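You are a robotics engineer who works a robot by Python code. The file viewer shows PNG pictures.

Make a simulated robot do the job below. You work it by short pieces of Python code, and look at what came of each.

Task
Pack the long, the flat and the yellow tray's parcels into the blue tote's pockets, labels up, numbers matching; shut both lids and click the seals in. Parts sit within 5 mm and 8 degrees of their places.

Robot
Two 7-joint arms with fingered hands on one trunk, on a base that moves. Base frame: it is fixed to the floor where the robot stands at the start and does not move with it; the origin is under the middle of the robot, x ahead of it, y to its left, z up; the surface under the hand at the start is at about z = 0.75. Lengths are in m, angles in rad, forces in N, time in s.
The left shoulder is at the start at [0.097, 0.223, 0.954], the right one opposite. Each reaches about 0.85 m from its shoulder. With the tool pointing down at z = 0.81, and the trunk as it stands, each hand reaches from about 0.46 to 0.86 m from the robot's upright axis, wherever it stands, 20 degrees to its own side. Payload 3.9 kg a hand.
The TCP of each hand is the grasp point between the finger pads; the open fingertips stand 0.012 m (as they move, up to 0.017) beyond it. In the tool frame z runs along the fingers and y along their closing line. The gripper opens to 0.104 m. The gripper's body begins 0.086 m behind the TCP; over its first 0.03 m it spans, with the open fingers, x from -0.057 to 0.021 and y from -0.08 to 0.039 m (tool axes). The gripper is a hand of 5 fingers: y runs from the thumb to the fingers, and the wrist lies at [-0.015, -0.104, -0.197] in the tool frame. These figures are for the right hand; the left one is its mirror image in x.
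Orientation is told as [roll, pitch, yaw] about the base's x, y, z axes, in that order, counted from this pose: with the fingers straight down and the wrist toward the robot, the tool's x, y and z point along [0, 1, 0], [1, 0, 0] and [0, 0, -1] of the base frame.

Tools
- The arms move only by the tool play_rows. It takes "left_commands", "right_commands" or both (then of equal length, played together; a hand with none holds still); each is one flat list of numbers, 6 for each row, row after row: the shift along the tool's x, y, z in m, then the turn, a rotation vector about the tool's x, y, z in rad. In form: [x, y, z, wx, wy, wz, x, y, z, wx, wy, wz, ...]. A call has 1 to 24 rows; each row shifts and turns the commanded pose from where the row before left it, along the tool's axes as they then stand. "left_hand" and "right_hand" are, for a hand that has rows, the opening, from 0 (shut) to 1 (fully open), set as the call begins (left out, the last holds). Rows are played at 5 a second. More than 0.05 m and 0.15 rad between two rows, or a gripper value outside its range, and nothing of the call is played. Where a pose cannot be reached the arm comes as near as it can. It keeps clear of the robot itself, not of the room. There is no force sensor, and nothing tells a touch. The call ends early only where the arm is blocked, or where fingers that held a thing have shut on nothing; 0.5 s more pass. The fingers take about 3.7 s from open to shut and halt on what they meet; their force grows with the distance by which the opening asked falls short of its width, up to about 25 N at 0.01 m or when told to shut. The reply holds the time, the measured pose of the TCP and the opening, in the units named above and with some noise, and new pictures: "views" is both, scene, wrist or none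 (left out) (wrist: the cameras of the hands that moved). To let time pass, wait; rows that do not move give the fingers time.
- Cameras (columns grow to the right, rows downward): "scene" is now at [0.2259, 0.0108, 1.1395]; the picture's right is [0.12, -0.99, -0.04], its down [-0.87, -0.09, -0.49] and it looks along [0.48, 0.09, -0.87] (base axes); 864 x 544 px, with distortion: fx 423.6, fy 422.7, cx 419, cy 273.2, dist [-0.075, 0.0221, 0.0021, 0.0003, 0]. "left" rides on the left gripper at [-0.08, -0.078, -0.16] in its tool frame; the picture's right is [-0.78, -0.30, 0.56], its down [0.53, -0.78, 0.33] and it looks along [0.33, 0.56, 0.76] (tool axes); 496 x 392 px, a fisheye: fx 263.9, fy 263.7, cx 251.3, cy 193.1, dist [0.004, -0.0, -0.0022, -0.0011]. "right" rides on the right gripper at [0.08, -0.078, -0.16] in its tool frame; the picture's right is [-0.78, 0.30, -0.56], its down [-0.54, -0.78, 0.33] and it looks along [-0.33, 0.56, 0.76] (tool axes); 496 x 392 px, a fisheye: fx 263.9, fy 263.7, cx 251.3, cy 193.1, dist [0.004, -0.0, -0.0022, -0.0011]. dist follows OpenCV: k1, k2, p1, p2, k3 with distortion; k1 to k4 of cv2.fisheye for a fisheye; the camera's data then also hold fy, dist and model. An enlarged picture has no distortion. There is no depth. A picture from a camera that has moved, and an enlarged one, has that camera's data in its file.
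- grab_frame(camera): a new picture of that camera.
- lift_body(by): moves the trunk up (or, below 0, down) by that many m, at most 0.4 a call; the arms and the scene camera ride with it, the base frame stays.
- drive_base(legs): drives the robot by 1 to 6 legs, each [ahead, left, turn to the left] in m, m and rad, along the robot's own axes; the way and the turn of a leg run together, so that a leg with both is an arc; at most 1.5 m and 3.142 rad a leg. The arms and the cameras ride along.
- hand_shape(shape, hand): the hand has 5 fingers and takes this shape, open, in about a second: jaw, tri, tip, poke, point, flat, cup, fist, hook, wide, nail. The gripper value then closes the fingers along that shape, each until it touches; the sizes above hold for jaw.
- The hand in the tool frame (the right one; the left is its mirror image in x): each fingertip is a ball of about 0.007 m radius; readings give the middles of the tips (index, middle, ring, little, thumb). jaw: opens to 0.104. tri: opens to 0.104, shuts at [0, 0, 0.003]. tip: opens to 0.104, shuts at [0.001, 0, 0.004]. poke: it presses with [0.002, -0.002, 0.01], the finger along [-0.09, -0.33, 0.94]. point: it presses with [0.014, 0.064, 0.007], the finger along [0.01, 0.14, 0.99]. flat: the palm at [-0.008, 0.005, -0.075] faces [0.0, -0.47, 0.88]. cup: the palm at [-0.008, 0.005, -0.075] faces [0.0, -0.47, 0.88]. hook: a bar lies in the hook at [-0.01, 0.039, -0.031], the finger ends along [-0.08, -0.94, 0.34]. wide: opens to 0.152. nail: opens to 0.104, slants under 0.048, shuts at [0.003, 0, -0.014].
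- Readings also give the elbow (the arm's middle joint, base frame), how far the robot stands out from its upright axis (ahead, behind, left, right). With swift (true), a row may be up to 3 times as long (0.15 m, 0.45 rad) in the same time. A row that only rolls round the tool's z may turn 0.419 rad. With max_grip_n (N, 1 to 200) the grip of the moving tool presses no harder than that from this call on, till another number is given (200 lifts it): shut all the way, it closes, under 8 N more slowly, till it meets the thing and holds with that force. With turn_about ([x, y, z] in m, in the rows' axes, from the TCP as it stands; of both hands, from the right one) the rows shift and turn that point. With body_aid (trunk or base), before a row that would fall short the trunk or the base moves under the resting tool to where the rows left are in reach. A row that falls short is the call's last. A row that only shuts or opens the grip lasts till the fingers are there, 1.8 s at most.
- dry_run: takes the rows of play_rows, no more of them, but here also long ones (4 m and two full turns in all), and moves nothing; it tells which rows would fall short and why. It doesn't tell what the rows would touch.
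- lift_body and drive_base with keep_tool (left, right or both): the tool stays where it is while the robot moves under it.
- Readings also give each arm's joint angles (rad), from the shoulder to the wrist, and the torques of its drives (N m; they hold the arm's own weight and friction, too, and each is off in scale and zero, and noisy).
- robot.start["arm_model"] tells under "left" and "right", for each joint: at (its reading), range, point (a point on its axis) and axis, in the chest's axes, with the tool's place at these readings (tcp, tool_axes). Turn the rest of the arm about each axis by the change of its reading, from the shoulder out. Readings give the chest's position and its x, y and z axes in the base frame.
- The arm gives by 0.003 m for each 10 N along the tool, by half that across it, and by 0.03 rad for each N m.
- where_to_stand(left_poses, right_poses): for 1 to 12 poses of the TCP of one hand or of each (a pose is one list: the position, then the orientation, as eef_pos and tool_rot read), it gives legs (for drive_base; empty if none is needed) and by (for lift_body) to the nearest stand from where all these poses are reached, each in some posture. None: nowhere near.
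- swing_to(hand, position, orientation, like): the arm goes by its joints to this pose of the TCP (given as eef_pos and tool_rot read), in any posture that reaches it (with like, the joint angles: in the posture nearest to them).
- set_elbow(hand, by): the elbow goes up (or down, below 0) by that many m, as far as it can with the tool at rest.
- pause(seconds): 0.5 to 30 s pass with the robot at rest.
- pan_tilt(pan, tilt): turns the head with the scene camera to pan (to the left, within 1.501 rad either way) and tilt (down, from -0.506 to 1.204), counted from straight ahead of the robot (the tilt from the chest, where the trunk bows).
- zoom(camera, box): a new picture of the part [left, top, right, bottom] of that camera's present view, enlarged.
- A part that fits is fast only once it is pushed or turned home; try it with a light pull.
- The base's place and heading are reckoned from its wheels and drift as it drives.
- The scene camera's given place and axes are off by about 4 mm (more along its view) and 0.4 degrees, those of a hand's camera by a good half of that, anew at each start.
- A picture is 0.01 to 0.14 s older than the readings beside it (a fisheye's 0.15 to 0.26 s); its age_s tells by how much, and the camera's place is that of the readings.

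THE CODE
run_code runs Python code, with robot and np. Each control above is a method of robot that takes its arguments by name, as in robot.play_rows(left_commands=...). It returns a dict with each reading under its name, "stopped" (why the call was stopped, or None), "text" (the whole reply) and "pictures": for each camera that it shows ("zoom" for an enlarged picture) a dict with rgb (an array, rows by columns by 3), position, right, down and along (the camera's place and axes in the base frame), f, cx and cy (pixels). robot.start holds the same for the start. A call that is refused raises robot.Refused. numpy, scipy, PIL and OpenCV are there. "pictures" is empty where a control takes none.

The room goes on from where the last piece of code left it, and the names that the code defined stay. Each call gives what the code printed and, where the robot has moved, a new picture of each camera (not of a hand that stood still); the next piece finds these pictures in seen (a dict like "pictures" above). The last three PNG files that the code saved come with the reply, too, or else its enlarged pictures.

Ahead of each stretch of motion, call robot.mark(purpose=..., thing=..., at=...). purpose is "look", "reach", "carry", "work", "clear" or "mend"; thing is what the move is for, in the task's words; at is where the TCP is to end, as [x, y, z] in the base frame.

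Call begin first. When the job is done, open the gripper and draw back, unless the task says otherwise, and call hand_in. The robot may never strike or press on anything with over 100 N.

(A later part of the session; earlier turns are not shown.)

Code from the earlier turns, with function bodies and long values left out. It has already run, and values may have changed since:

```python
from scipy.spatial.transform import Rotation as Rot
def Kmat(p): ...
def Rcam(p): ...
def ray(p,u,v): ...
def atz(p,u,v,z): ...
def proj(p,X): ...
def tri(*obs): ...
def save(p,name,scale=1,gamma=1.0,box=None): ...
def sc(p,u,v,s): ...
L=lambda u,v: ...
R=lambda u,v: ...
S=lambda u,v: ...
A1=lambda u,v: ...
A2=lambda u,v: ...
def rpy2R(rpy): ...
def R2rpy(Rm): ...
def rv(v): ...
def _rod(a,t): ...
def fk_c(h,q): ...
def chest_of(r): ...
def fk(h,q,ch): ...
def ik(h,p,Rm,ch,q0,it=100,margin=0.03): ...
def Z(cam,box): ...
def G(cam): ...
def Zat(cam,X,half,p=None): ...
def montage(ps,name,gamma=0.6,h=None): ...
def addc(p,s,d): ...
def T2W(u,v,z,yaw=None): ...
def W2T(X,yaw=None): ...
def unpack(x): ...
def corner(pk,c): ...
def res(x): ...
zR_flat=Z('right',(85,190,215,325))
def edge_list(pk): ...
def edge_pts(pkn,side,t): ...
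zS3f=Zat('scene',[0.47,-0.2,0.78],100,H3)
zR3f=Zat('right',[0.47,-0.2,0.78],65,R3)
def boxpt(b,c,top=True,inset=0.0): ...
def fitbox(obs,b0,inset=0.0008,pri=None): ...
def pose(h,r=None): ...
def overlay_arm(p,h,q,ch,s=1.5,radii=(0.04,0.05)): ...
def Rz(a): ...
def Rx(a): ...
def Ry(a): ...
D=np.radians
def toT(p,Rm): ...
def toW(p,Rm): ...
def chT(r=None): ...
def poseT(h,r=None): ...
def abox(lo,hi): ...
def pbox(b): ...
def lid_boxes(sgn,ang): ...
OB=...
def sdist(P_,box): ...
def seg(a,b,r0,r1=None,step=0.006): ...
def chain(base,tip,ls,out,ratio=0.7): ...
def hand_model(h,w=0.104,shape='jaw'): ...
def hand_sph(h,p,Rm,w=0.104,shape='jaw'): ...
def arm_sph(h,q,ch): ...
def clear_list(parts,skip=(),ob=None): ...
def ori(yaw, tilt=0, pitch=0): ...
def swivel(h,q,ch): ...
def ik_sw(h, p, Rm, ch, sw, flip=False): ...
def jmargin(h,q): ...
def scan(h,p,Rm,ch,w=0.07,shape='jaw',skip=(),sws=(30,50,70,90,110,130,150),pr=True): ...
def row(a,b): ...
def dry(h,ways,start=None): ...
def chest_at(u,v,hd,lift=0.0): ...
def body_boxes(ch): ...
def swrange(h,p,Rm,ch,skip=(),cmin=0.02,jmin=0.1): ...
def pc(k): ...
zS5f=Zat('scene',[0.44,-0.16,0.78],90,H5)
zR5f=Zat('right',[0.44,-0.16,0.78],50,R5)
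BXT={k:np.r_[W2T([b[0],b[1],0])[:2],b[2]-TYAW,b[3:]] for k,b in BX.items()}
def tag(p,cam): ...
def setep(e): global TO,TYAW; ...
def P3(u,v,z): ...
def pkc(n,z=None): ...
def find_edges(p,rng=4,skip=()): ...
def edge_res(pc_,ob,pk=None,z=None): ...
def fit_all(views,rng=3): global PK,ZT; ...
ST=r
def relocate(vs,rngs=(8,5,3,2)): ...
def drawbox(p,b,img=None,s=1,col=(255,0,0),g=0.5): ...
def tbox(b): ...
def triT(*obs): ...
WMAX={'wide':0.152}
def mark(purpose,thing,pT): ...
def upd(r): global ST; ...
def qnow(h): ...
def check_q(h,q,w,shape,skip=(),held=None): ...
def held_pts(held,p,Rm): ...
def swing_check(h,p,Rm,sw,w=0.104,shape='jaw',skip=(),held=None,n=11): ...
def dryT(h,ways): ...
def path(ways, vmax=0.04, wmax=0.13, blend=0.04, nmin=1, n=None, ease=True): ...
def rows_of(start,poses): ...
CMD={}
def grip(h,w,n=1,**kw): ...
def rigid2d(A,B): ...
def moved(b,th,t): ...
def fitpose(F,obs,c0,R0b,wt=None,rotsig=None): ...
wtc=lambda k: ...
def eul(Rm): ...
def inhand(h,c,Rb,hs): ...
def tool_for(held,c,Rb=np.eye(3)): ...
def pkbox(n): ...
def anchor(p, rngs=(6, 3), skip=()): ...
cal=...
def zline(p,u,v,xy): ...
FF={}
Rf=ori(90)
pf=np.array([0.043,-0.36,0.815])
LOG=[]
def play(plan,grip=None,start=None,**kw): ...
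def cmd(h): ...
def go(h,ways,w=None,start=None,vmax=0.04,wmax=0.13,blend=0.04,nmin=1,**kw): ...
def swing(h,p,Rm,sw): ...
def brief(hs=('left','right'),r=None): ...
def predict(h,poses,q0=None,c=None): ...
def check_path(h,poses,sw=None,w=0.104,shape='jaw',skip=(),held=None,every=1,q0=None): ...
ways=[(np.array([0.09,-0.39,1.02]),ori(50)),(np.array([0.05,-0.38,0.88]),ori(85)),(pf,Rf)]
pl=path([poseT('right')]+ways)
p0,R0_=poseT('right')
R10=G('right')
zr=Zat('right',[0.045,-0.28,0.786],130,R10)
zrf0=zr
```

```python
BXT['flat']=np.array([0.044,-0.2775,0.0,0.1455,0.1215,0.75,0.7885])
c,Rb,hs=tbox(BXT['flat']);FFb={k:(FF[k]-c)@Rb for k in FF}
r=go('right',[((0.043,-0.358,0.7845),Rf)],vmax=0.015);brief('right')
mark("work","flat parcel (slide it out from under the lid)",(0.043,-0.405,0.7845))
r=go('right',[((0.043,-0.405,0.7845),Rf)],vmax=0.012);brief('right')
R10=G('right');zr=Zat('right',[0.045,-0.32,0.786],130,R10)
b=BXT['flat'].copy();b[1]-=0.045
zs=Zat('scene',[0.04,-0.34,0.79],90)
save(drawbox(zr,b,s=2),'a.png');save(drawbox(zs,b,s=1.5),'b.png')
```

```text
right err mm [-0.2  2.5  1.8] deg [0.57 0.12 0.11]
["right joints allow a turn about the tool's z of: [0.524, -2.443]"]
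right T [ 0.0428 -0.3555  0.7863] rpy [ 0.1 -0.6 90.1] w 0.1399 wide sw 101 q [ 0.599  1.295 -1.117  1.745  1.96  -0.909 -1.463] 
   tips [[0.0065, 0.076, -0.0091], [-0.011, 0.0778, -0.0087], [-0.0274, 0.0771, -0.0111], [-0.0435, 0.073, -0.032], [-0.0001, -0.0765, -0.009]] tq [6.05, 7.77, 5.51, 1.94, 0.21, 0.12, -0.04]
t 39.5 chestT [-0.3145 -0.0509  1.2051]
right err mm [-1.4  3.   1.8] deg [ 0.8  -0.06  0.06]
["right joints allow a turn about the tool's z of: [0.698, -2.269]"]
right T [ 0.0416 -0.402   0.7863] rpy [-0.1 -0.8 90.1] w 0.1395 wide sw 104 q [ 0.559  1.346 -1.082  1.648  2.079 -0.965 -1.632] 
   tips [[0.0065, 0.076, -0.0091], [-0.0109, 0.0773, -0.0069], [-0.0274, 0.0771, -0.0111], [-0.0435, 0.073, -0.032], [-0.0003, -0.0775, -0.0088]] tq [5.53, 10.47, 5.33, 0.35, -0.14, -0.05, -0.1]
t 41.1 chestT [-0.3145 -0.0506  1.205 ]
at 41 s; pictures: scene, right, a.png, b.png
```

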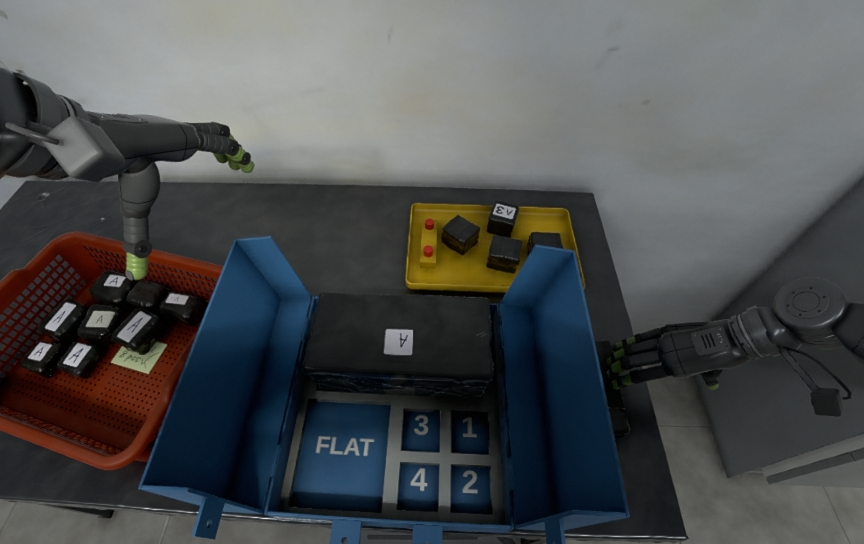

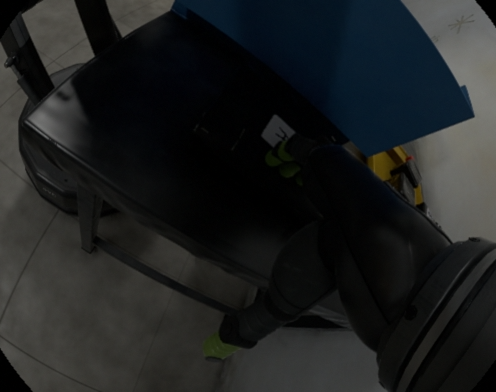

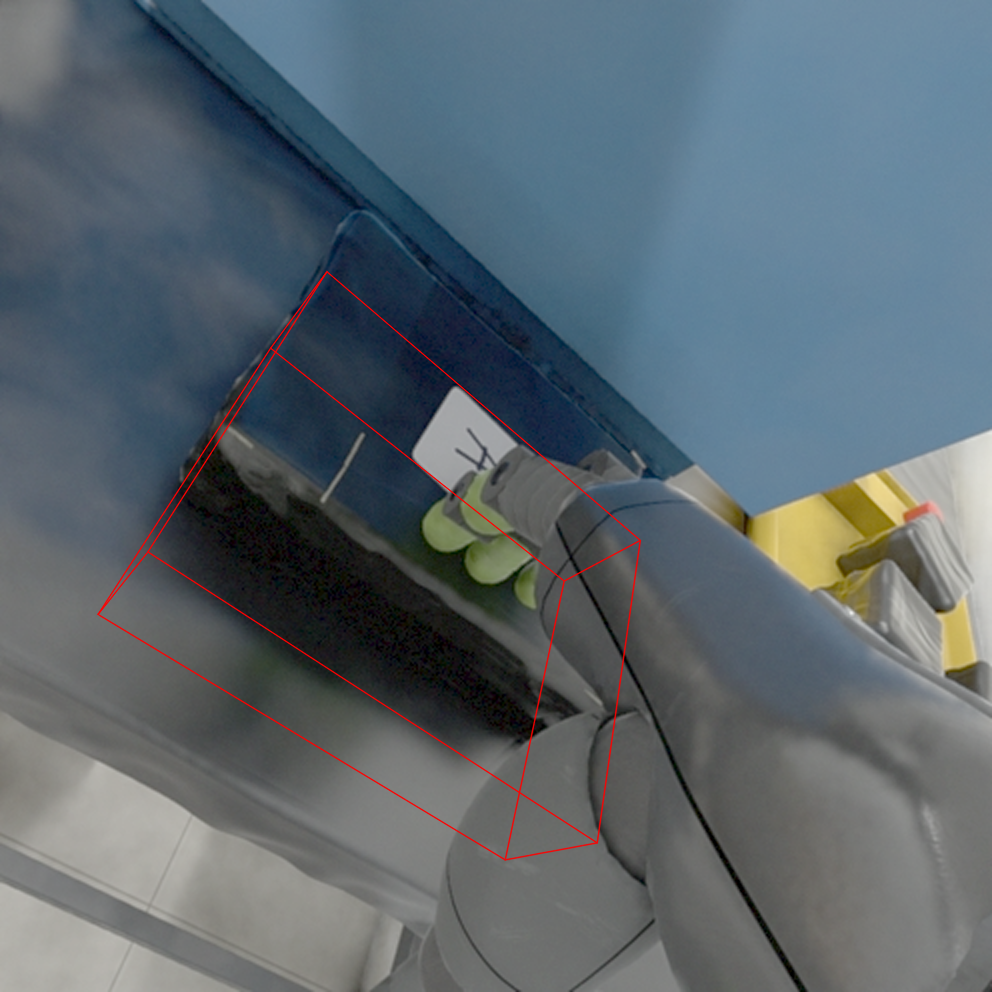

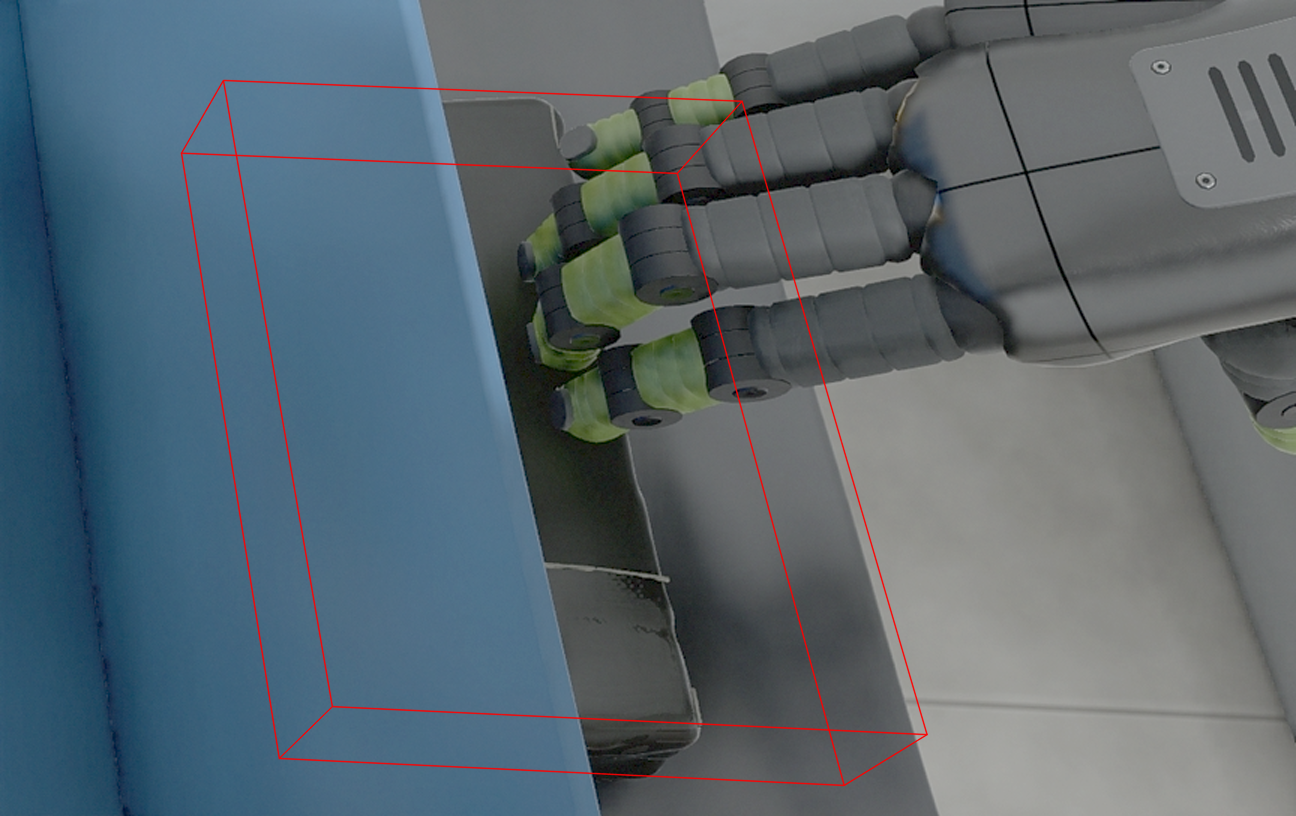

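```python
def Jpt(h,q,pt,c=None):
    p,Rm,ps,axs=fk(h,np.array(q),c or chT());X=p+Rm@np.array(pt);return np.cross(axs,X-ps)
qa=[0.639,1.346,-1.103,1.805,1.967,-0.946,-1.414];qb=[0.599,1.295,-1.117,1.745,1.96,-0.909,-1.463];qc=list(qnow('right'))
ta=np.array([8.02,8.81,6.77,1.52,0.63,0.06,0.05]);tb=np.array([6.05,7.77,5.51,1.94,0.21,0.12,-0.04]);tc_=np.array([5.53,10.47,5.33,0.35,-0.14,-0.05,-0.1])
sg_=np.array([1,1,.7,.7,.15,.12,.06])
for q,t in((qb,tb),(qc,tc_)):
    J=Jpt('right',q,(-0.008,0.077,0));F=np.linalg.lstsq(J/sg_[:,None],-(t-ta)/sg_,rcond=None)[0];print(F,-(t-ta)-J@F)
print(J)
print([np.round(atz(*sc(cal(zr),u,v,2),0.786)[:2],4).tolist() for u,v in [(358,210),(420,265),(520,345),(600,420)]])
print('lid low corner near',triT((zr,2,168,22),(zrf0,2,135,8)),'far',zline(zr,751/2,515/2,(0.163,-0.213)))
o,d=ray(*sc(cal(zr),751,515,2));print(o+d*(0.163-o[0])/d[0])
print('left corner',triT((zr,2,358,210),(zrf0,2,378,250)))
p,Rm=poseT('right')
for k,a,b in [('iPIP',(750,391),(502,472)),('iDIP',(645,420),(462,489))]:
    X,e=triT((zs,1.5,*a),(zr,2,*b));print(k,(X-p)@Rm,np.round(np.array(e)*1000,1))
for k,a,x in [('mPIP',(676,293),-0.002),('mDIP',(582,341),-0.003)]:
    o,d=ray(*sc(cal(zs),*a,1.5));o=(o-p)@Rm;d=d@Rm;print(k,o+d*(x-o[0])/d[0])
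```

```text
[-0.1159 -2.3902  5.2433] [ 0.4093 -0.3017 -0.2479 -0.4921  0.0234 -0.043   0.0841]
[0.908  2.1147 3.159 ] [ 1.085  -0.7361  0.1326  0.0283 -0.0849 -0.064   0.1011]
[[ 0.4162  0.0189  0.3125]
 [-0.0116 -0.5191  0.0584]
 [ 0.3933  0.0061  0.2967]
 [-0.1914  0.3895  0.1557]
 [ 0.0281  0.1631  0.1533]
 [ 0.2663 -0.0078 -0.0163]
 [ 0.0261  0.0055  0.0043]]
[[-0.0307, -0.2202], [-0.003, -0.2197], [0.0448, -0.2143], [0.0892, -0.2154]]
lid low corner near (array([-0.1228, -0.187 ,  0.7744]), [0.00785854618500095, 0.00785854618500098]) far [ 0.1655 -0.2149  0.7998]
[ 0.163  -0.2177  0.8013]
left corner (array([-0.0288, -0.1954,  0.7711]), [0.0012231060778127, 0.0012231060778126947])
iPIP [ 0.0165  0.0605 -0.0478] [0.2 0.2]
iDIP [ 0.0142  0.0724 -0.0255] [0.6 0.6]
mPIP [-0.002   0.0729 -0.0525]
mDIP [-0.003   0.0811 -0.0238]
at 41 s; pictures: none, as the robot has not moved
```

```python
mark("mend","flat parcel (press again, more firmly)",(0.043,-0.352,0.778))
r=go('right',[((0.042,-0.398,0.80),Rf),((0.041,-0.355,0.80),Rf),((0.041,-0.352,0.778),Rf)],vmax=0.02,blend=0.008);brief('right');t1=np.array(ST['right_joint torques'])
mark("work","flat parcel (slide it out from under the lid)",(0.041,-0.40,0.778))
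r=go('right',[((0.041,-0.374,0.777),Rf)],vmax=0.01);brief('right');t2=np.array(ST['right_joint torques'])
for t in(t1,t2):
    J=Jpt('right',qnow('right'),(-0.004,0.077,0));print(np.linalg.lstsq(J/sg_[:,None],-(t-ta)/sg_,rcond=None)[0])
R10=G('right');zr=Zat('right',[0.045,-0.30,0.786],130,R10)
save(drawbox(zr,BXT['flat'],s=2),'a.png')
```

```text
right err mm [-1.4  2.   6.5] deg [ 1.43 -0.06 -0.06]
["right joints allow a turn about the tool's z of: [0.524, -2.618]"]
right T [ 0.0396 -0.35    0.7845] rpy [-0.1 -1.4 89.9] w 0.1414 wide sw 100 q [ 0.564  1.286 -1.087  1.752  1.957 -0.897 -1.463] 
   tips [[0.0065, 0.076, -0.0091], [-0.011, 0.0791, -0.0098], [-0.0274, 0.0771, -0.0111], [-0.0435, 0.073, -0.032], [-0.0003, -0.0775, -0.0088]] tq [4.42, 8.0, 3.58, 0.77, -0.3, 0.18, -0.05]
t 42.7 chestT [-0.3147 -0.0513  1.2043]
right err mm [0.1 5.5 6.2] deg [ 1.89 -0.23  0.11]
["right joints allow a turn about the tool's z of: [0.698, -2.443]"]
right T [ 0.0411 -0.3685  0.7832] rpy [-0.2 -1.9 90.1] w 0.1407 wide sw 102 q [ 0.541  1.309 -1.068  1.707  2.025 -0.92  -1.552] 
   tips [[0.0065, 0.076, -0.0091], [-0.0122, 0.0792, -0.0092], [-0.0274, 0.0771, -0.0111], [-0.0435, 0.073, -0.032], [-0.0003, -0.0775, -0.0088]] tq [4.16, 11.26, 3.13, -1.09, -1.52, -0.07, -0.1]
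t 44.1 chestT [-0.3149 -0.0492  1.2049]
[-0.0267 -2.7055  9.407 ]
[ 0.6324  3.6017 10.4017]
at 44 s; pictures: scene, right, a.png
```

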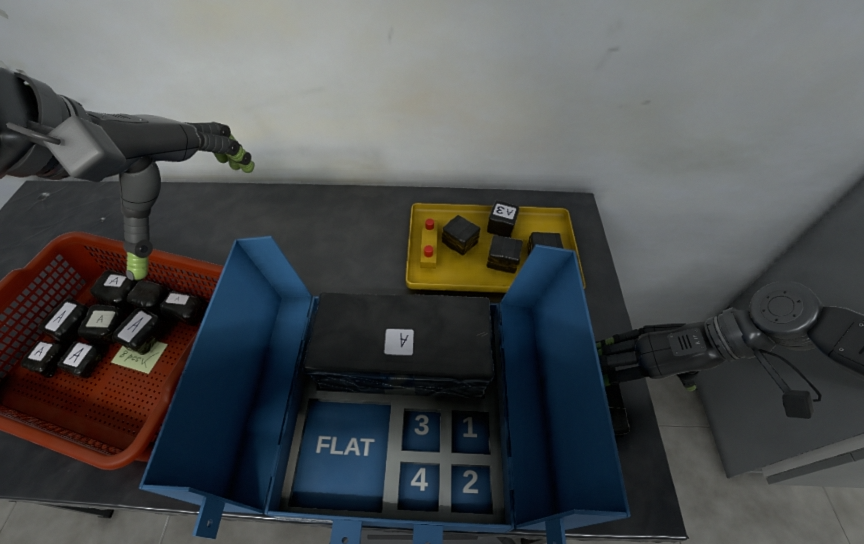

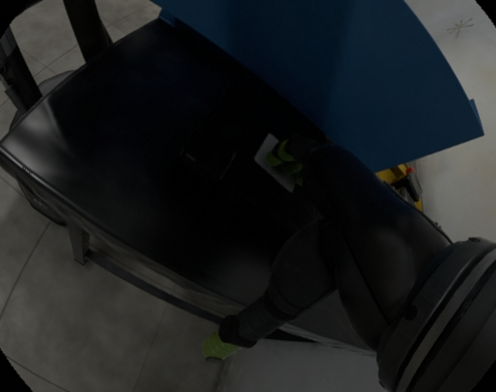

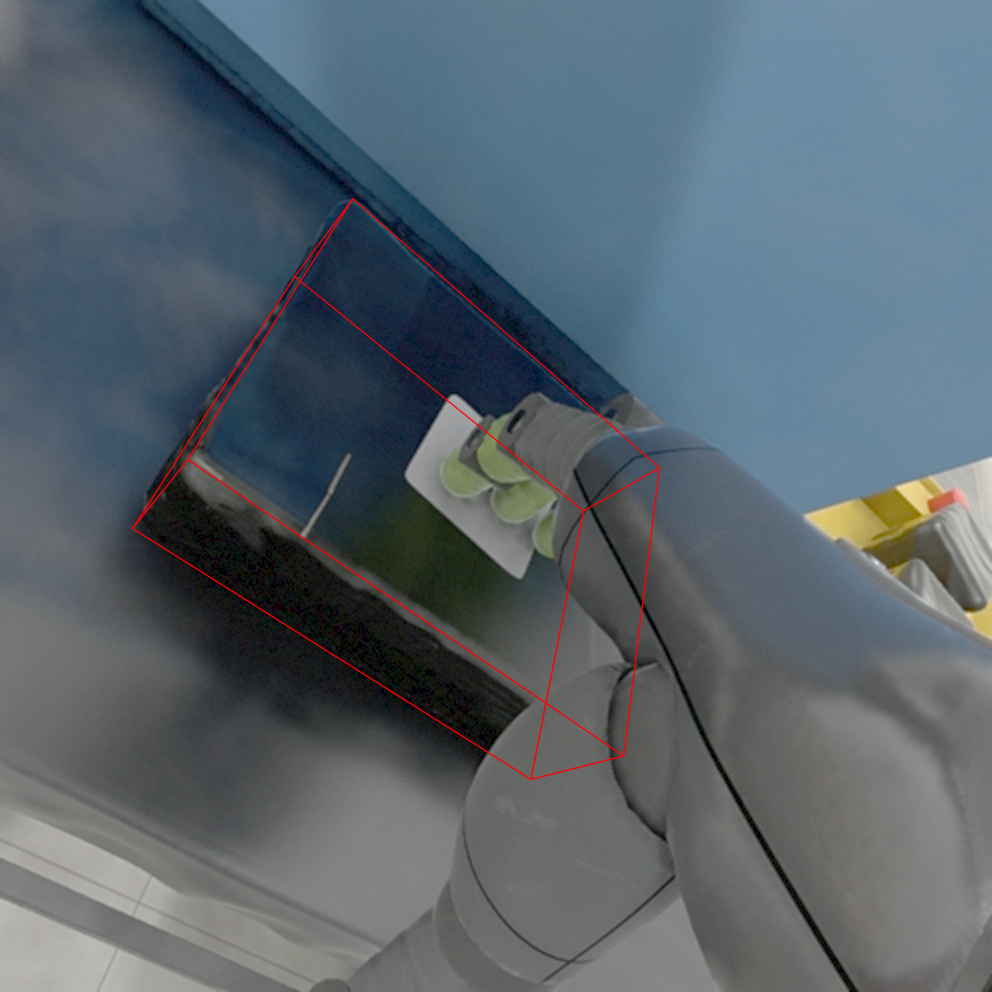

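```python
def tcp_for(pt,Rm,off): return np.array(pt,float)-Rm@np.array(off)
off=np.array([-0.002,0.0765,-0.0085]);Rp=ori(90,0,26)
pnow=CMD['right'][0]+CMD['right'][1]@off;print(pnow)
ways=[(tcp_for((0.043,-0.298,0.803),ori(90,0,8),off),ori(90,0,8)),(tcp_for((0.043,-0.288,0.803),Rp,off),Rp),(tcp_for((0.043,-0.288,0.7885),Rp,off),Rp)]
check_path('right',path([cmd('right')]+ways,vmax=0.02,blend=0.005),None,0.139,'wide',['pflat'])
mark("mend","flat parcel (pads on its top)",ways[-1][0])
r=go('right',ways,vmax=0.02,blend=0.005);brief('right');t1=np.array(ST['right_joint torques'])
mark("work","flat parcel (slide it out from under the lid)",tcp_for((0.043,-0.34,0.7885),Rp,off))
r=go('right',[(tcp_for((0.043,-0.310,0.7885),Rp,off),Rp)],vmax=0.01);brief('right');t2=np.array(ST['right_joint torques'])
J=Jpt('right',qnow('right'),(-0.004,0.077,0));print(np.linalg.lstsq(J/sg_[:,None],-(t2-t1)/sg_,rcond=None)[0])
R10=G('right');zr=Zat('right',[0.045,-0.30,0.786],130,R10);zs=Zat('scene',[0.04,-0.34,0.79],90)
save(drawbox(zr,BXT['flat'],s=2),'a.png');save(drawbox(zs,BXT['flat'],s=1),'b.png')
```

```text
[ 0.043  -0.2975  0.7855]
0 [ 0.041 -0.374  0.779] sw 102 j0.80 (0.0377, 'middle', 'table') (0.1831, 'fore', 'table')  body 0.294
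1 [ 0.041 -0.371  0.782] sw 103 j0.64 (0.0489, 'middle', 'table') (0.1808, 'fore', 'table')  body 0.306
2 [ 0.041 -0.364  0.774] sw 103 j0.50 (0.0365, 'thumb', 'table') (0.1646, 'fore', 'table')  body 0.307
3 [ 0.041 -0.356  0.765] sw 103 j0.38 (0.0246, 'thumb', 'table') (0.1479, 'fore', 'table')  body 0.310
4 [ 0.041 -0.353  0.753] sw 102 j0.35 (0.0204, 'thumb', 'table') (0.1345, 'fore', 'table')  body 0.316
5 [ 0.041 -0.353  0.747] sw 102 j0.35 (0.0204, 'thumb', 'table') (0.1305, 'fore', 'table')  body 0.319
right err mm [-1.8  0.4  2.3] deg [0.7  0.31 0.09]
["right joints allow a turn about the tool's z of: [1.571, -1.571]"]
right T [ 0.0392 -0.3527  0.7496] rpy [  0.3 -26.7  89.9] w 0.1395 wide sw 103 q [ 0.398  1.131 -1.     1.304  2.539 -1.169 -2.103] 
   tips [[0.0059, 0.0775, -0.0103], [-0.0109, 0.0776, -0.0088], [-0.0274, 0.0771, -0.0111], [-0.0435, 0.073, -0.032], [-0.0001, -0.0774, -0.009]] tq [6.39, 9.48, 4.55, 1.15, 0.13, -0.04, -0.11]
t 45.8 chestT [-0.3144 -0.0509  1.2049]
right err mm [-1.9  2.3  2.9] deg [1.04 0.26 0.13]
["right joints allow a turn about the tool's z of: [1.571, -1.571]"]
right T [ 0.0391 -0.3727  0.7502] rpy [  0.3 -27.   90. ] w 0.1395 wide sw 104 q [ 0.394  1.127 -0.984  1.232  2.548 -1.237 -2.138] 
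   tips [[0.0064, 0.0766, -0.0087], [-0.0109, 0.079, -0.0083], [-0.0274, 0.0771, -0.0111], [-0.0435, 0.073, -0.032], [-0.0001, -0.0782, -0.0094]] tq [5.15, 10.86, 3.78, -1.42, -0.77, 0.55, -0.12]
t 47.2 chestT [-0.3149 -0.0503  1.2053]
[-0.1039  3.9578  3.0296]
at 47 s; pictures: scene, right, a.png, b.png
```

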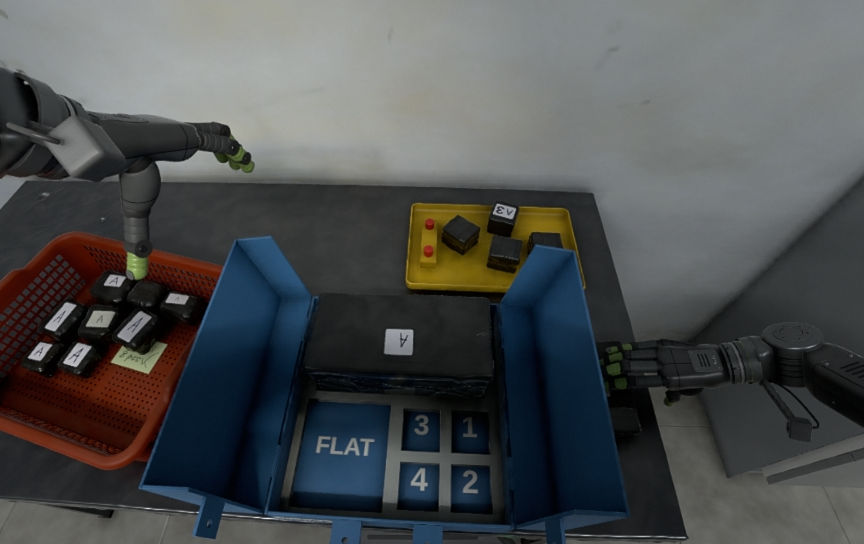

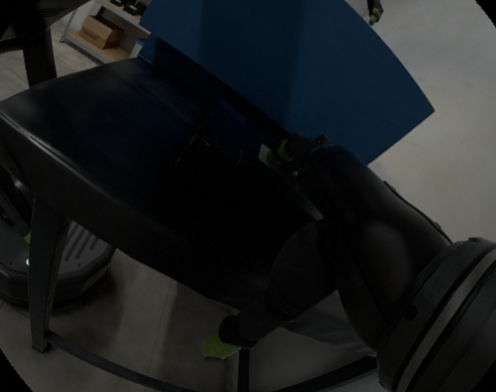

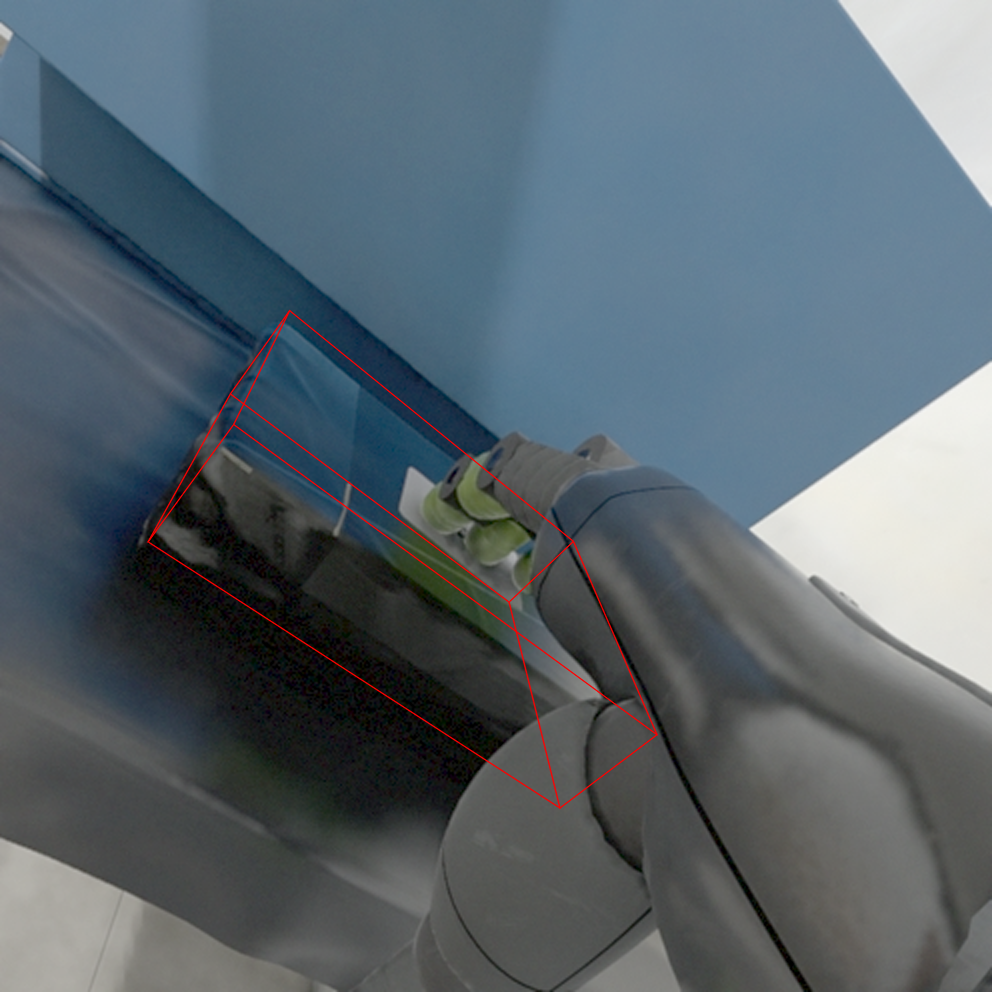

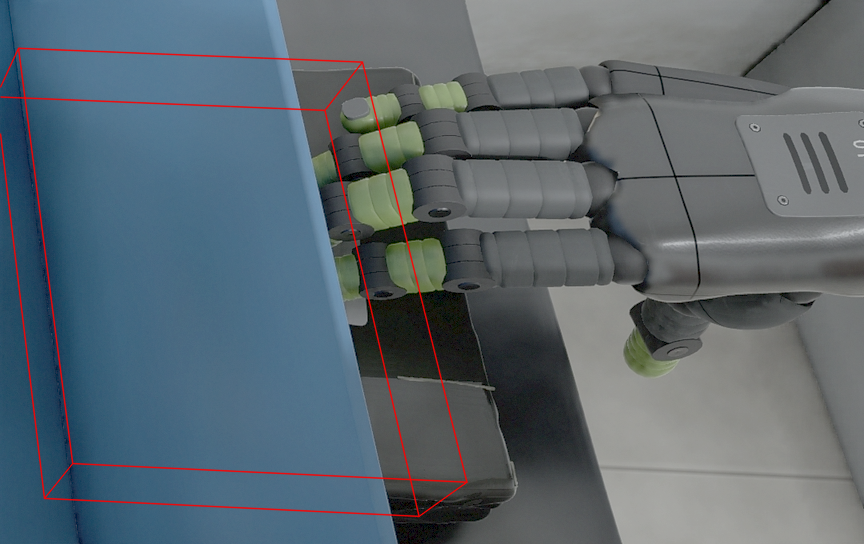

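```python
r=go('right',[(tcp_for((0.043,-0.337,0.7885),Rp,off),Rp)],vmax=0.012)
zs=Zat('scene',[0.04,-0.34,0.79],90)
b=BXT['flat'].copy();b[1]-=0.045;OB['pflat']=tbox(b)
ways=[(tcp_for((0.043,-0.337,0.812),ori(90,0,22),off),ori(90,0,22)),(np.array([0.042,-0.385,0.806]),ori(90,0,3)),(np.array([0.042,-0.3225,0.803]),Rf)]
check_path('right',path([cmd('right')]+ways,vmax=0.025,blend=0.01),None,0.139,'wide')
mark("reach","flat parcel",(0.042,-0.3225,0.776))
r=go('right',ways,vmax=0.025,blend=0.01);brief('right')
R10=G('right');zr=Zat('right',[0.045,-0.32,0.786],130,R10);zs2=Zat('scene',[0.04,-0.34,0.79],90)
save(drawbox(zr,b,s=2),'a.png');save(np.hstack([drawbox(zs,b,s=1),drawbox(zs2,b,s=1)]),'b.png')
```

```text
right err mm [-1.9  1.7  5.7] deg [1.16 0.05 0.03]
["right joints allow a turn about the tool's z of: [1.571, -1.396]"]
0 [ 0.041 -0.403  0.757] sw 104 j0.34 (0.0035, 'middle', 'pflat') (0.1676, 'fore', 'pflat')  body 0.334
1 [ 0.041 -0.403  0.777] sw 105 j0.38 (0.0192, 'middle', 'pflat') (0.1766, 'fore', 'pflat')  body 0.324
2 [ 0.041 -0.396  0.789] sw 105 j0.50 (0.0226, 'middle', 'pflat') (0.1773, 'fore', 'pflat')  body 0.314
3 [ 0.042 -0.389  0.8  ] sw 104 j0.66 (0.0249, 'middle', 'pflat') (0.1809, 'fore', 'pflat')  body 0.305
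4 [ 0.042 -0.371  0.805] sw 101 j0.78 (0.0245, 'middle', 'pflat') (0.1775, 'fore', 'pflat')  body 0.287
5 [ 0.042 -0.348  0.804] sw 99 j0.72 (0.0219, 'middle', 'pflat') (0.1661, 'fore', 'Rlid_top')  body 0.264
6 [ 0.042 -0.329  0.803] sw 97 j0.69 (0.0212, 'middle', 'pflat') (0.1452, 'fore', 'Rlid_top')  body 0.247
7 [ 0.042 -0.323  0.803] sw 96 j0.67 (0.0192, 'little', 'Rlid_top') (0.1374, 'fore', 'Rlid_top')  body 0.241
right err mm [-0.2  0.7 -0.7] deg [0.29 0.06 0.17]
["right joints allow a turn about the tool's z of: [0.524, -2.618]"]
right T [ 0.0418 -0.3218  0.8023] rpy [ 0.1 -0.3 90.2] w 0.1385 wide sw 97 q [ 0.628  1.281 -1.112  1.854  1.862 -0.895 -1.297] 
   tips [[0.0058, 0.0758, -0.0079], [-0.0106, 0.0765, -0.007], [-0.0274, 0.0771, -0.0111], [-0.0435, 0.073, -0.032], [-0.0002, -0.0772, -0.0092]] tq [7.44, 8.16, 6.41, 2.8, 0.69, 0.32, -0.04]
t 50.6 chestT [-0.3129 -0.0502  1.2053]
at 51 s; pictures: scene, right, a.png, b.png
```

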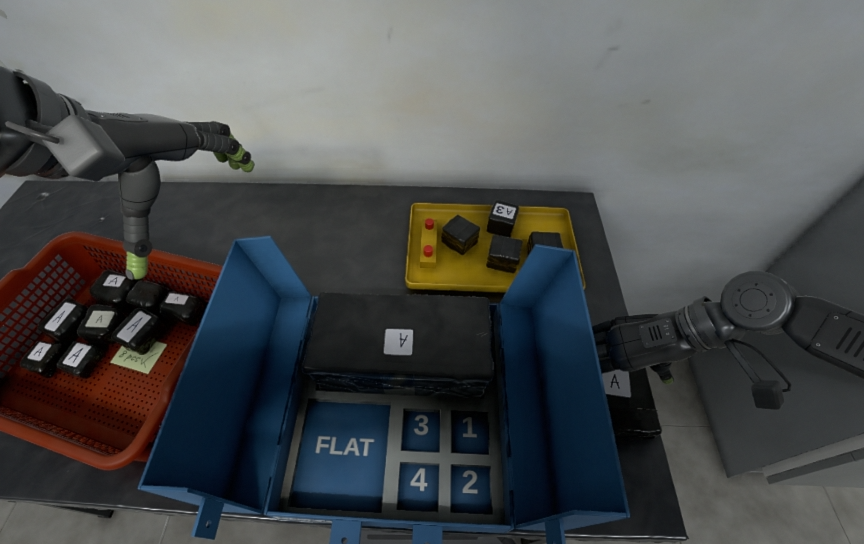

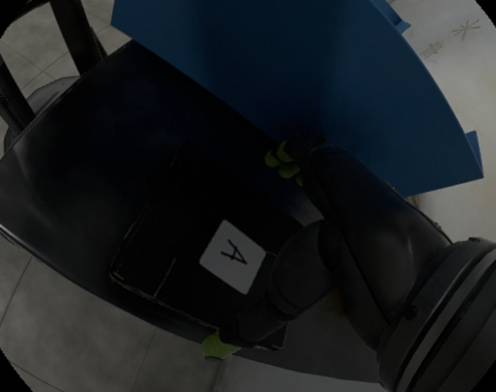

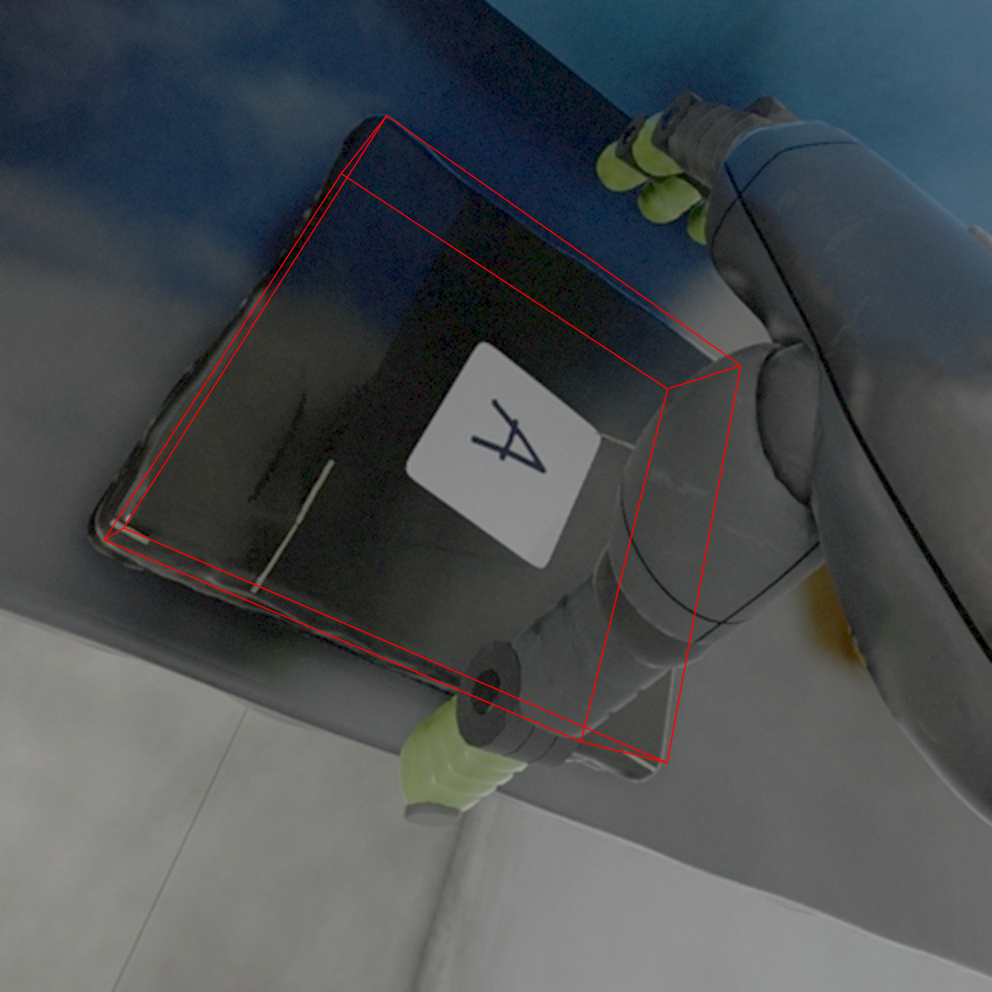

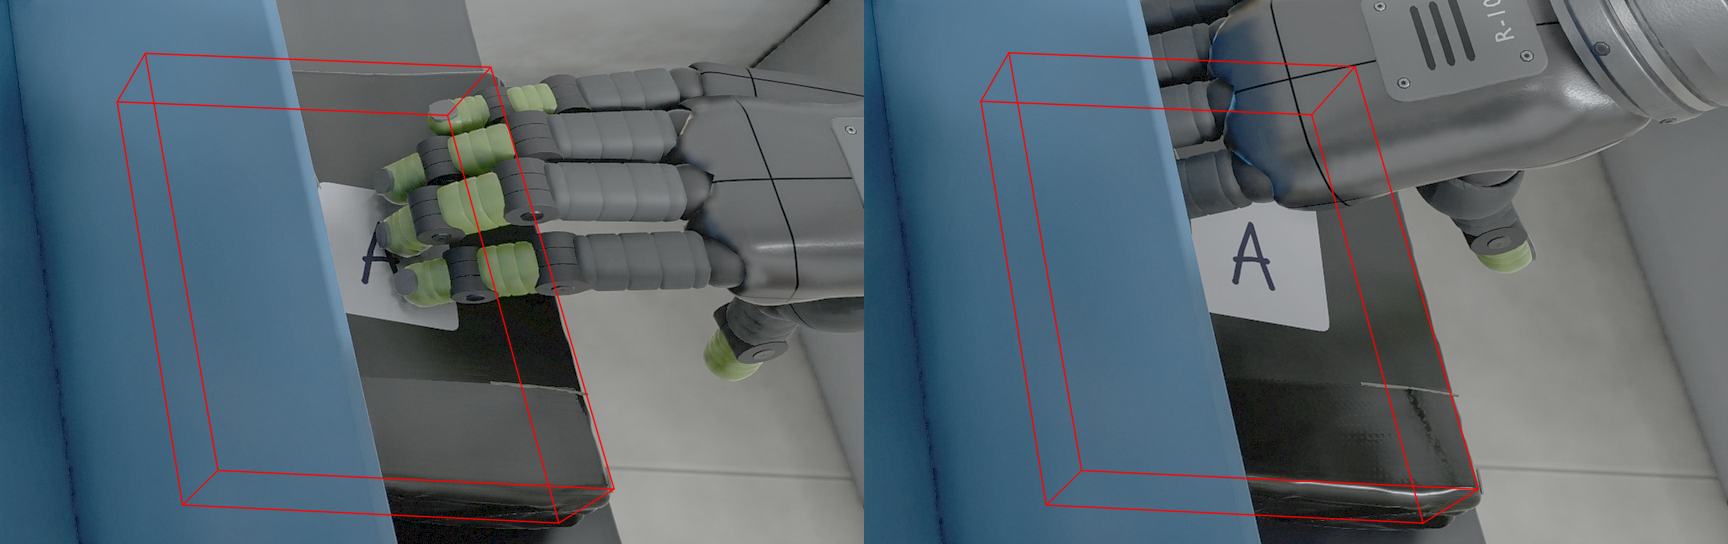

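```python
for k,a,b_ in [('apex',(545,472),(1250-864,225)),('f1',(494,402),(1236-864,283)),('f2',(473,439),(1274-864,288)),('s2',(332,462),(1361-864,383)),('s3',(255,592),(1458-864,395)),('lNR',(406,468),(1328-864,330))]:
    X,e=triT((zr,2,*a),(zs2,1,*b_));print(k,X,np.round(np.array(e)*1000,1),X-FF[k])
out=lambda l,z:np.array([atz(*sc(cal(zr),u,v,2),z) for u,v in l])[:,:2]
print('near',out([(352,135),(310,210),(240,312),(150,430),(92,520)],0.775).T)
print('left',out([(390,118),(470,187),(580,258),(650,305),(715,357)],0.7865).T)
print('right',out([(110,553),(200,592),(330,640),(440,690),(630,780)],0.780).T)
print('far',out([(668,680),(660,765)],0.7865).T)
FF={k:atz(*sc(cal(zr),*a,2),FF[k][2]-0.0005) for k,a in {'apex':(545,472),'f1':(494,402),'f2':(473,439),'s2':(332,462),'s3':(255,592),'lNR':(406,468),'lNL':(483,342),'lFR':(543,568)}.items()}
r=go('right',[((0.041,-0.3235,0.7765),Rf)],vmax=0.015)
r=grip('right',0.109);brief('right')
```

```text
apex [ 0.0546 -0.3319  0.7905] [0.4 0.4] [-0.0019 -0.0474  0.0006]
f1 [ 0.0334 -0.3223  0.7912] [0.1 0.1] [-0.0021 -0.0474  0.0013]
f2 [ 0.0318 -0.3341  0.7916] [0.2 0.2] [-0.0023 -0.0472  0.0014]
s2 [ 0.002  -0.3548  0.7906] [0.1 0.1] [-0.0018 -0.047   0.0016]
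s3 [-0.0002 -0.3847  0.7902] [0. 0.] [-0.0024 -0.0467  0.002 ]
lNR [ 0.0186 -0.3484  0.7912] [0.1 0.1] [-0.0019 -0.047   0.0007]
near [[-0.0331 -0.0315 -0.0321 -0.0343 -0.034 ]
 [-0.2646 -0.2936 -0.3286 -0.3624 -0.3829]]
left [[-0.0273  0.0028  0.0452  0.0754  0.1067]
 [-0.2603 -0.2642 -0.2622 -0.2615 -0.2637]]
right [[-0.0278 -0.0083  0.0221  0.0521  0.1132]
 [-0.3875 -0.3877 -0.3866 -0.3873 -0.3895]]
far [[ 0.1137  0.1165]
 [-0.3647 -0.3842]]
right err mm [0.7 0.  0.6] deg [-0.06  0.06  0.17]
["right joints allow a turn about the tool's z of: [0.524, -2.618]"]
right T [ 0.0413 -0.3236  0.7774] rpy [ 0.1 -0.2 90.2] w 0.119 wide sw 98 q [ 0.593  1.241 -1.126  1.799  1.848 -0.869 -1.339] 
   tips [[0.0061, 0.0675, -0.0022], [-0.0114, 0.0659, 0.0003], [-0.0281, 0.0664, -0.0024], [-0.0434, 0.0575, -0.0197], [0.0002, -0.0676, -0.002]] tq [7.66, 8.53, 5.77, 2.34, 0.36, 0.16, 0.05]
t 53.0 chestT [-0.3129 -0.0501  1.2053]
at 53 s; pictures: scene, right
```

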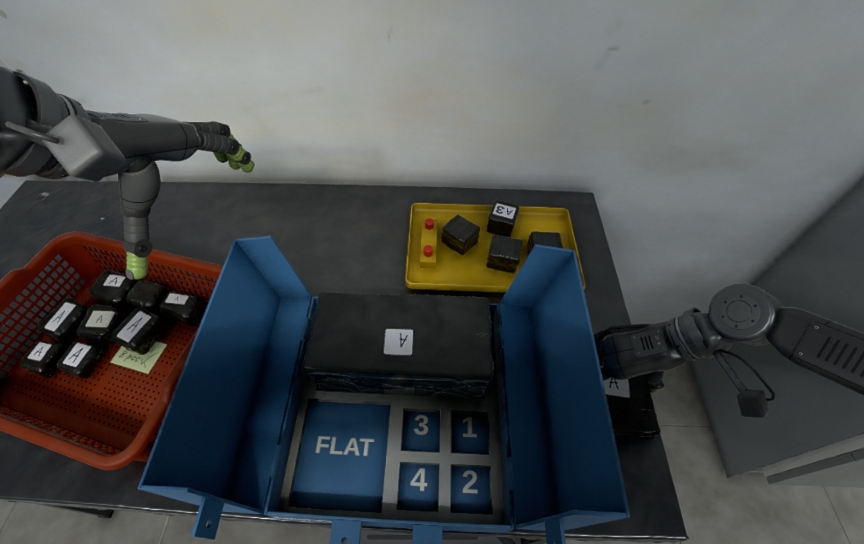

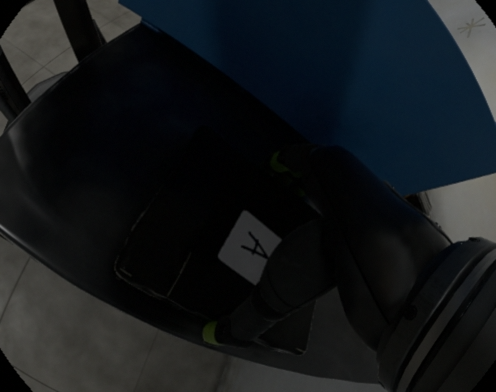

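```python
BXT['flat']=np.array([0.0413,-0.3247,D(-0.7),0.1455,0.1215,0.7505,0.789])
c,Rb,hs=tbox(BXT['flat']);FFb={k:(FF[k]-c)@Rb for k in FF}
HF=inhand('right',np.r_[0.0413,-0.3236,c[2]],np.eye(3),hs);OB.pop('pflat')
zf0=Z('right',(95,110,345,375))
tf=pkc('flat')
mark("carry","flat parcel",(tf[0],tf[1],0.79))
r=go('right',[((0.043,-0.335,0.82),Rf)],vmax=0.02)
zf1=Z('right',(95,110,345,375));montage([zf0,zf1],'a.png',0.45,h=900);brief('right')
def other_clear(h,poses,qs=None,w=0.104,shape='jaw',held=None):
    o='left' if h=='right' else 'right';c=chT();p,Rm=poseT(o);B=np.vstack(list(hand_sph(o,p,Rm,ST[o+'_gripper_width'],ST[o+'_shape']).values())+list(arm_sph(o,qnow(o),c).values()));out=[]
    for (p,Rm),q in zip(poses,qs or predict(h,poses)):
        A=np.vstack(list(hand_sph(h,p,Rm,w,shape).values())+list(arm_sph(h,q,c).values())+([held_pts(held,p,Rm)] if held is not None else []))
        out.append(round(float((np.linalg.norm(A[:,None,:3]-B[None,:,:3],axis=2)-A[:,None,3]-B[None,:,3]).min()),3))
    return out
Rf6=ori(90,0,6)
ways=[(np.array([0.075,-0.35,0.96]),Rf),(np.array([0.09,-0.30,1.035]),Rf),(np.array([0.07,-0.10,1.035]),Rf),(np.array([-0.05,0.03,0.93]),ori(90,0,3)),(np.array([tf[0],0.066,0.86]),Rf6)]
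pl=path([cmd('right')]+ways,vmax=0.035);check_path('right',pl,None,0.12,'wide',held=HF,every=2);print(other_clear('right',pl,None,0.12,'wide',HF));print(dryT('right',pl)[:150])
```

```text
right err mm [-0.6  0.4  0.9] deg [ 0.   -0.06  0.11]
["right joints allow a turn about the tool's z of: [0.524, -2.618]"]
right T [ 0.0424 -0.3346  0.8209] rpy [-0.1  0.  90.1] w 0.1172 wide sw 97 q [ 0.634  1.321 -1.077  1.868  1.892 -0.935 -1.304] 
   tips [[0.0061, 0.0675, -0.0022], [-0.0114, 0.0659, 0.0003], [-0.0281, 0.0649, -0.0028], [-0.0434, 0.0575, -0.0197], [0.0006, -0.067, -0.0013]] tq [8.59, 7.96, 6.66, 2.15, 0.72, 0.23, 0.03]
t 54.5 chestT [-0.3127 -0.0504  1.2053]
0 [ 0.046 -0.336  0.833] sw 96 j0.64 (0.0368, 'ring', 'Rlid_top') (0.1597, 'fore', 'Rlid_top') (0.0539, 'held', 'Rlid_top') body 0.252
2 [ 0.061 -0.343  0.897] sw 92 j0.61 (0.0324, 'ring', 'Rlid_top') (0.1954, 'fore', 'Rlid_top') (0.0495, 'held', 'Rlid_top') body 0.265
4 [ 0.076 -0.342  0.965] sw 85 j0.61 (0.0326, 'middle', 'Rlid_top') (0.2062, 'upper', 'Rlid_near') (0.0407, 'held', 'Rlid_top') body 0.272
6 [ 0.087 -0.304  1.021] sw 77 j0.58 (0.0679, 'middle', 'Rlid_top') (0.2044, 'upper', 'Rlid_near') (0.039, 'held', 'Rlid_top') body 0.251
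8 [ 0.084 -0.238  1.035] sw 72 j0.50 (0.0901, 'ring', 'Rlid_far') (0.1995, 'upper', 'Rlid_near') (0.0438, 'held', 'Rlid_far') body 0.207
10 [ 0.077 -0.169  1.035] sw 70 j0.45 (0.0825, 'thumb', 'Rlid_top') (0.1917, 'upper', 'Rlid_near') (0.0446, 'held', 'Rlid_far') body 0.171
12 [ 0.064 -0.102  1.029] sw 68 j0.42 (0.0994, 'thumb', 'Rlid_top') (0.182, 'upper', 'Rlid_near') (0.0486, 'held', 'Rlid_far') body 0.149
14 [ 0.027 -0.053  0.997] sw 68 j0.33 (0.1176, 'thumb', 'Rlid_top') (0.1464, 'fore', 'Rlid_top') (0.0916, 'held', 'Rlid_far') body 0.115
16 [-0.013 -0.01   0.962] sw 67 j0.27 (0.109, 'thumb', 'plong') (0.1023, 'fore', 'Rlid_top') (0.0755, 'held', 'plong') body 0.077
18 [-0.05   0.032  0.921] sw 63 j0.27 (0.0826, 'ring', 'plong') (0.0523, 'fore', 'Rlid_top') (0.0329, 'held', 'plong') body 0.043
20 [-0.068  0.061  0.869] sw 59 j0.35 (0.0588, 'little', 'plong') (0.0041, 'fore', 'Rlid_top') (0.013, 'held', 'plong') body 0.027
21 [-0.071  0.066  0.86 ] sw 59 j0.37 (0.0546, 'little', 'plong') (-0.0035, 'fore', 'Rlid_top') (0.0157, 'held', 'plong') body 0.025
[0.316, 0.316, 0.316, 0.316, 0.316, 0.316, 0.316, 0.316, 0.316, 0.286, 0.252, 0.219, 0.189, 0.171, 0.164, 0.163, 0.167, 0.173, 0.171, 0.18, 0.193, 0.198]
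every row is in reach
right fingertips at the last pose, as now bent (base frame): [[0.384, 0.266, 0.869], [0.401, 0.262, 0.867], [0.417, 0.258, 0.87]
at 54 s; pictures: scene, right, a.png
```

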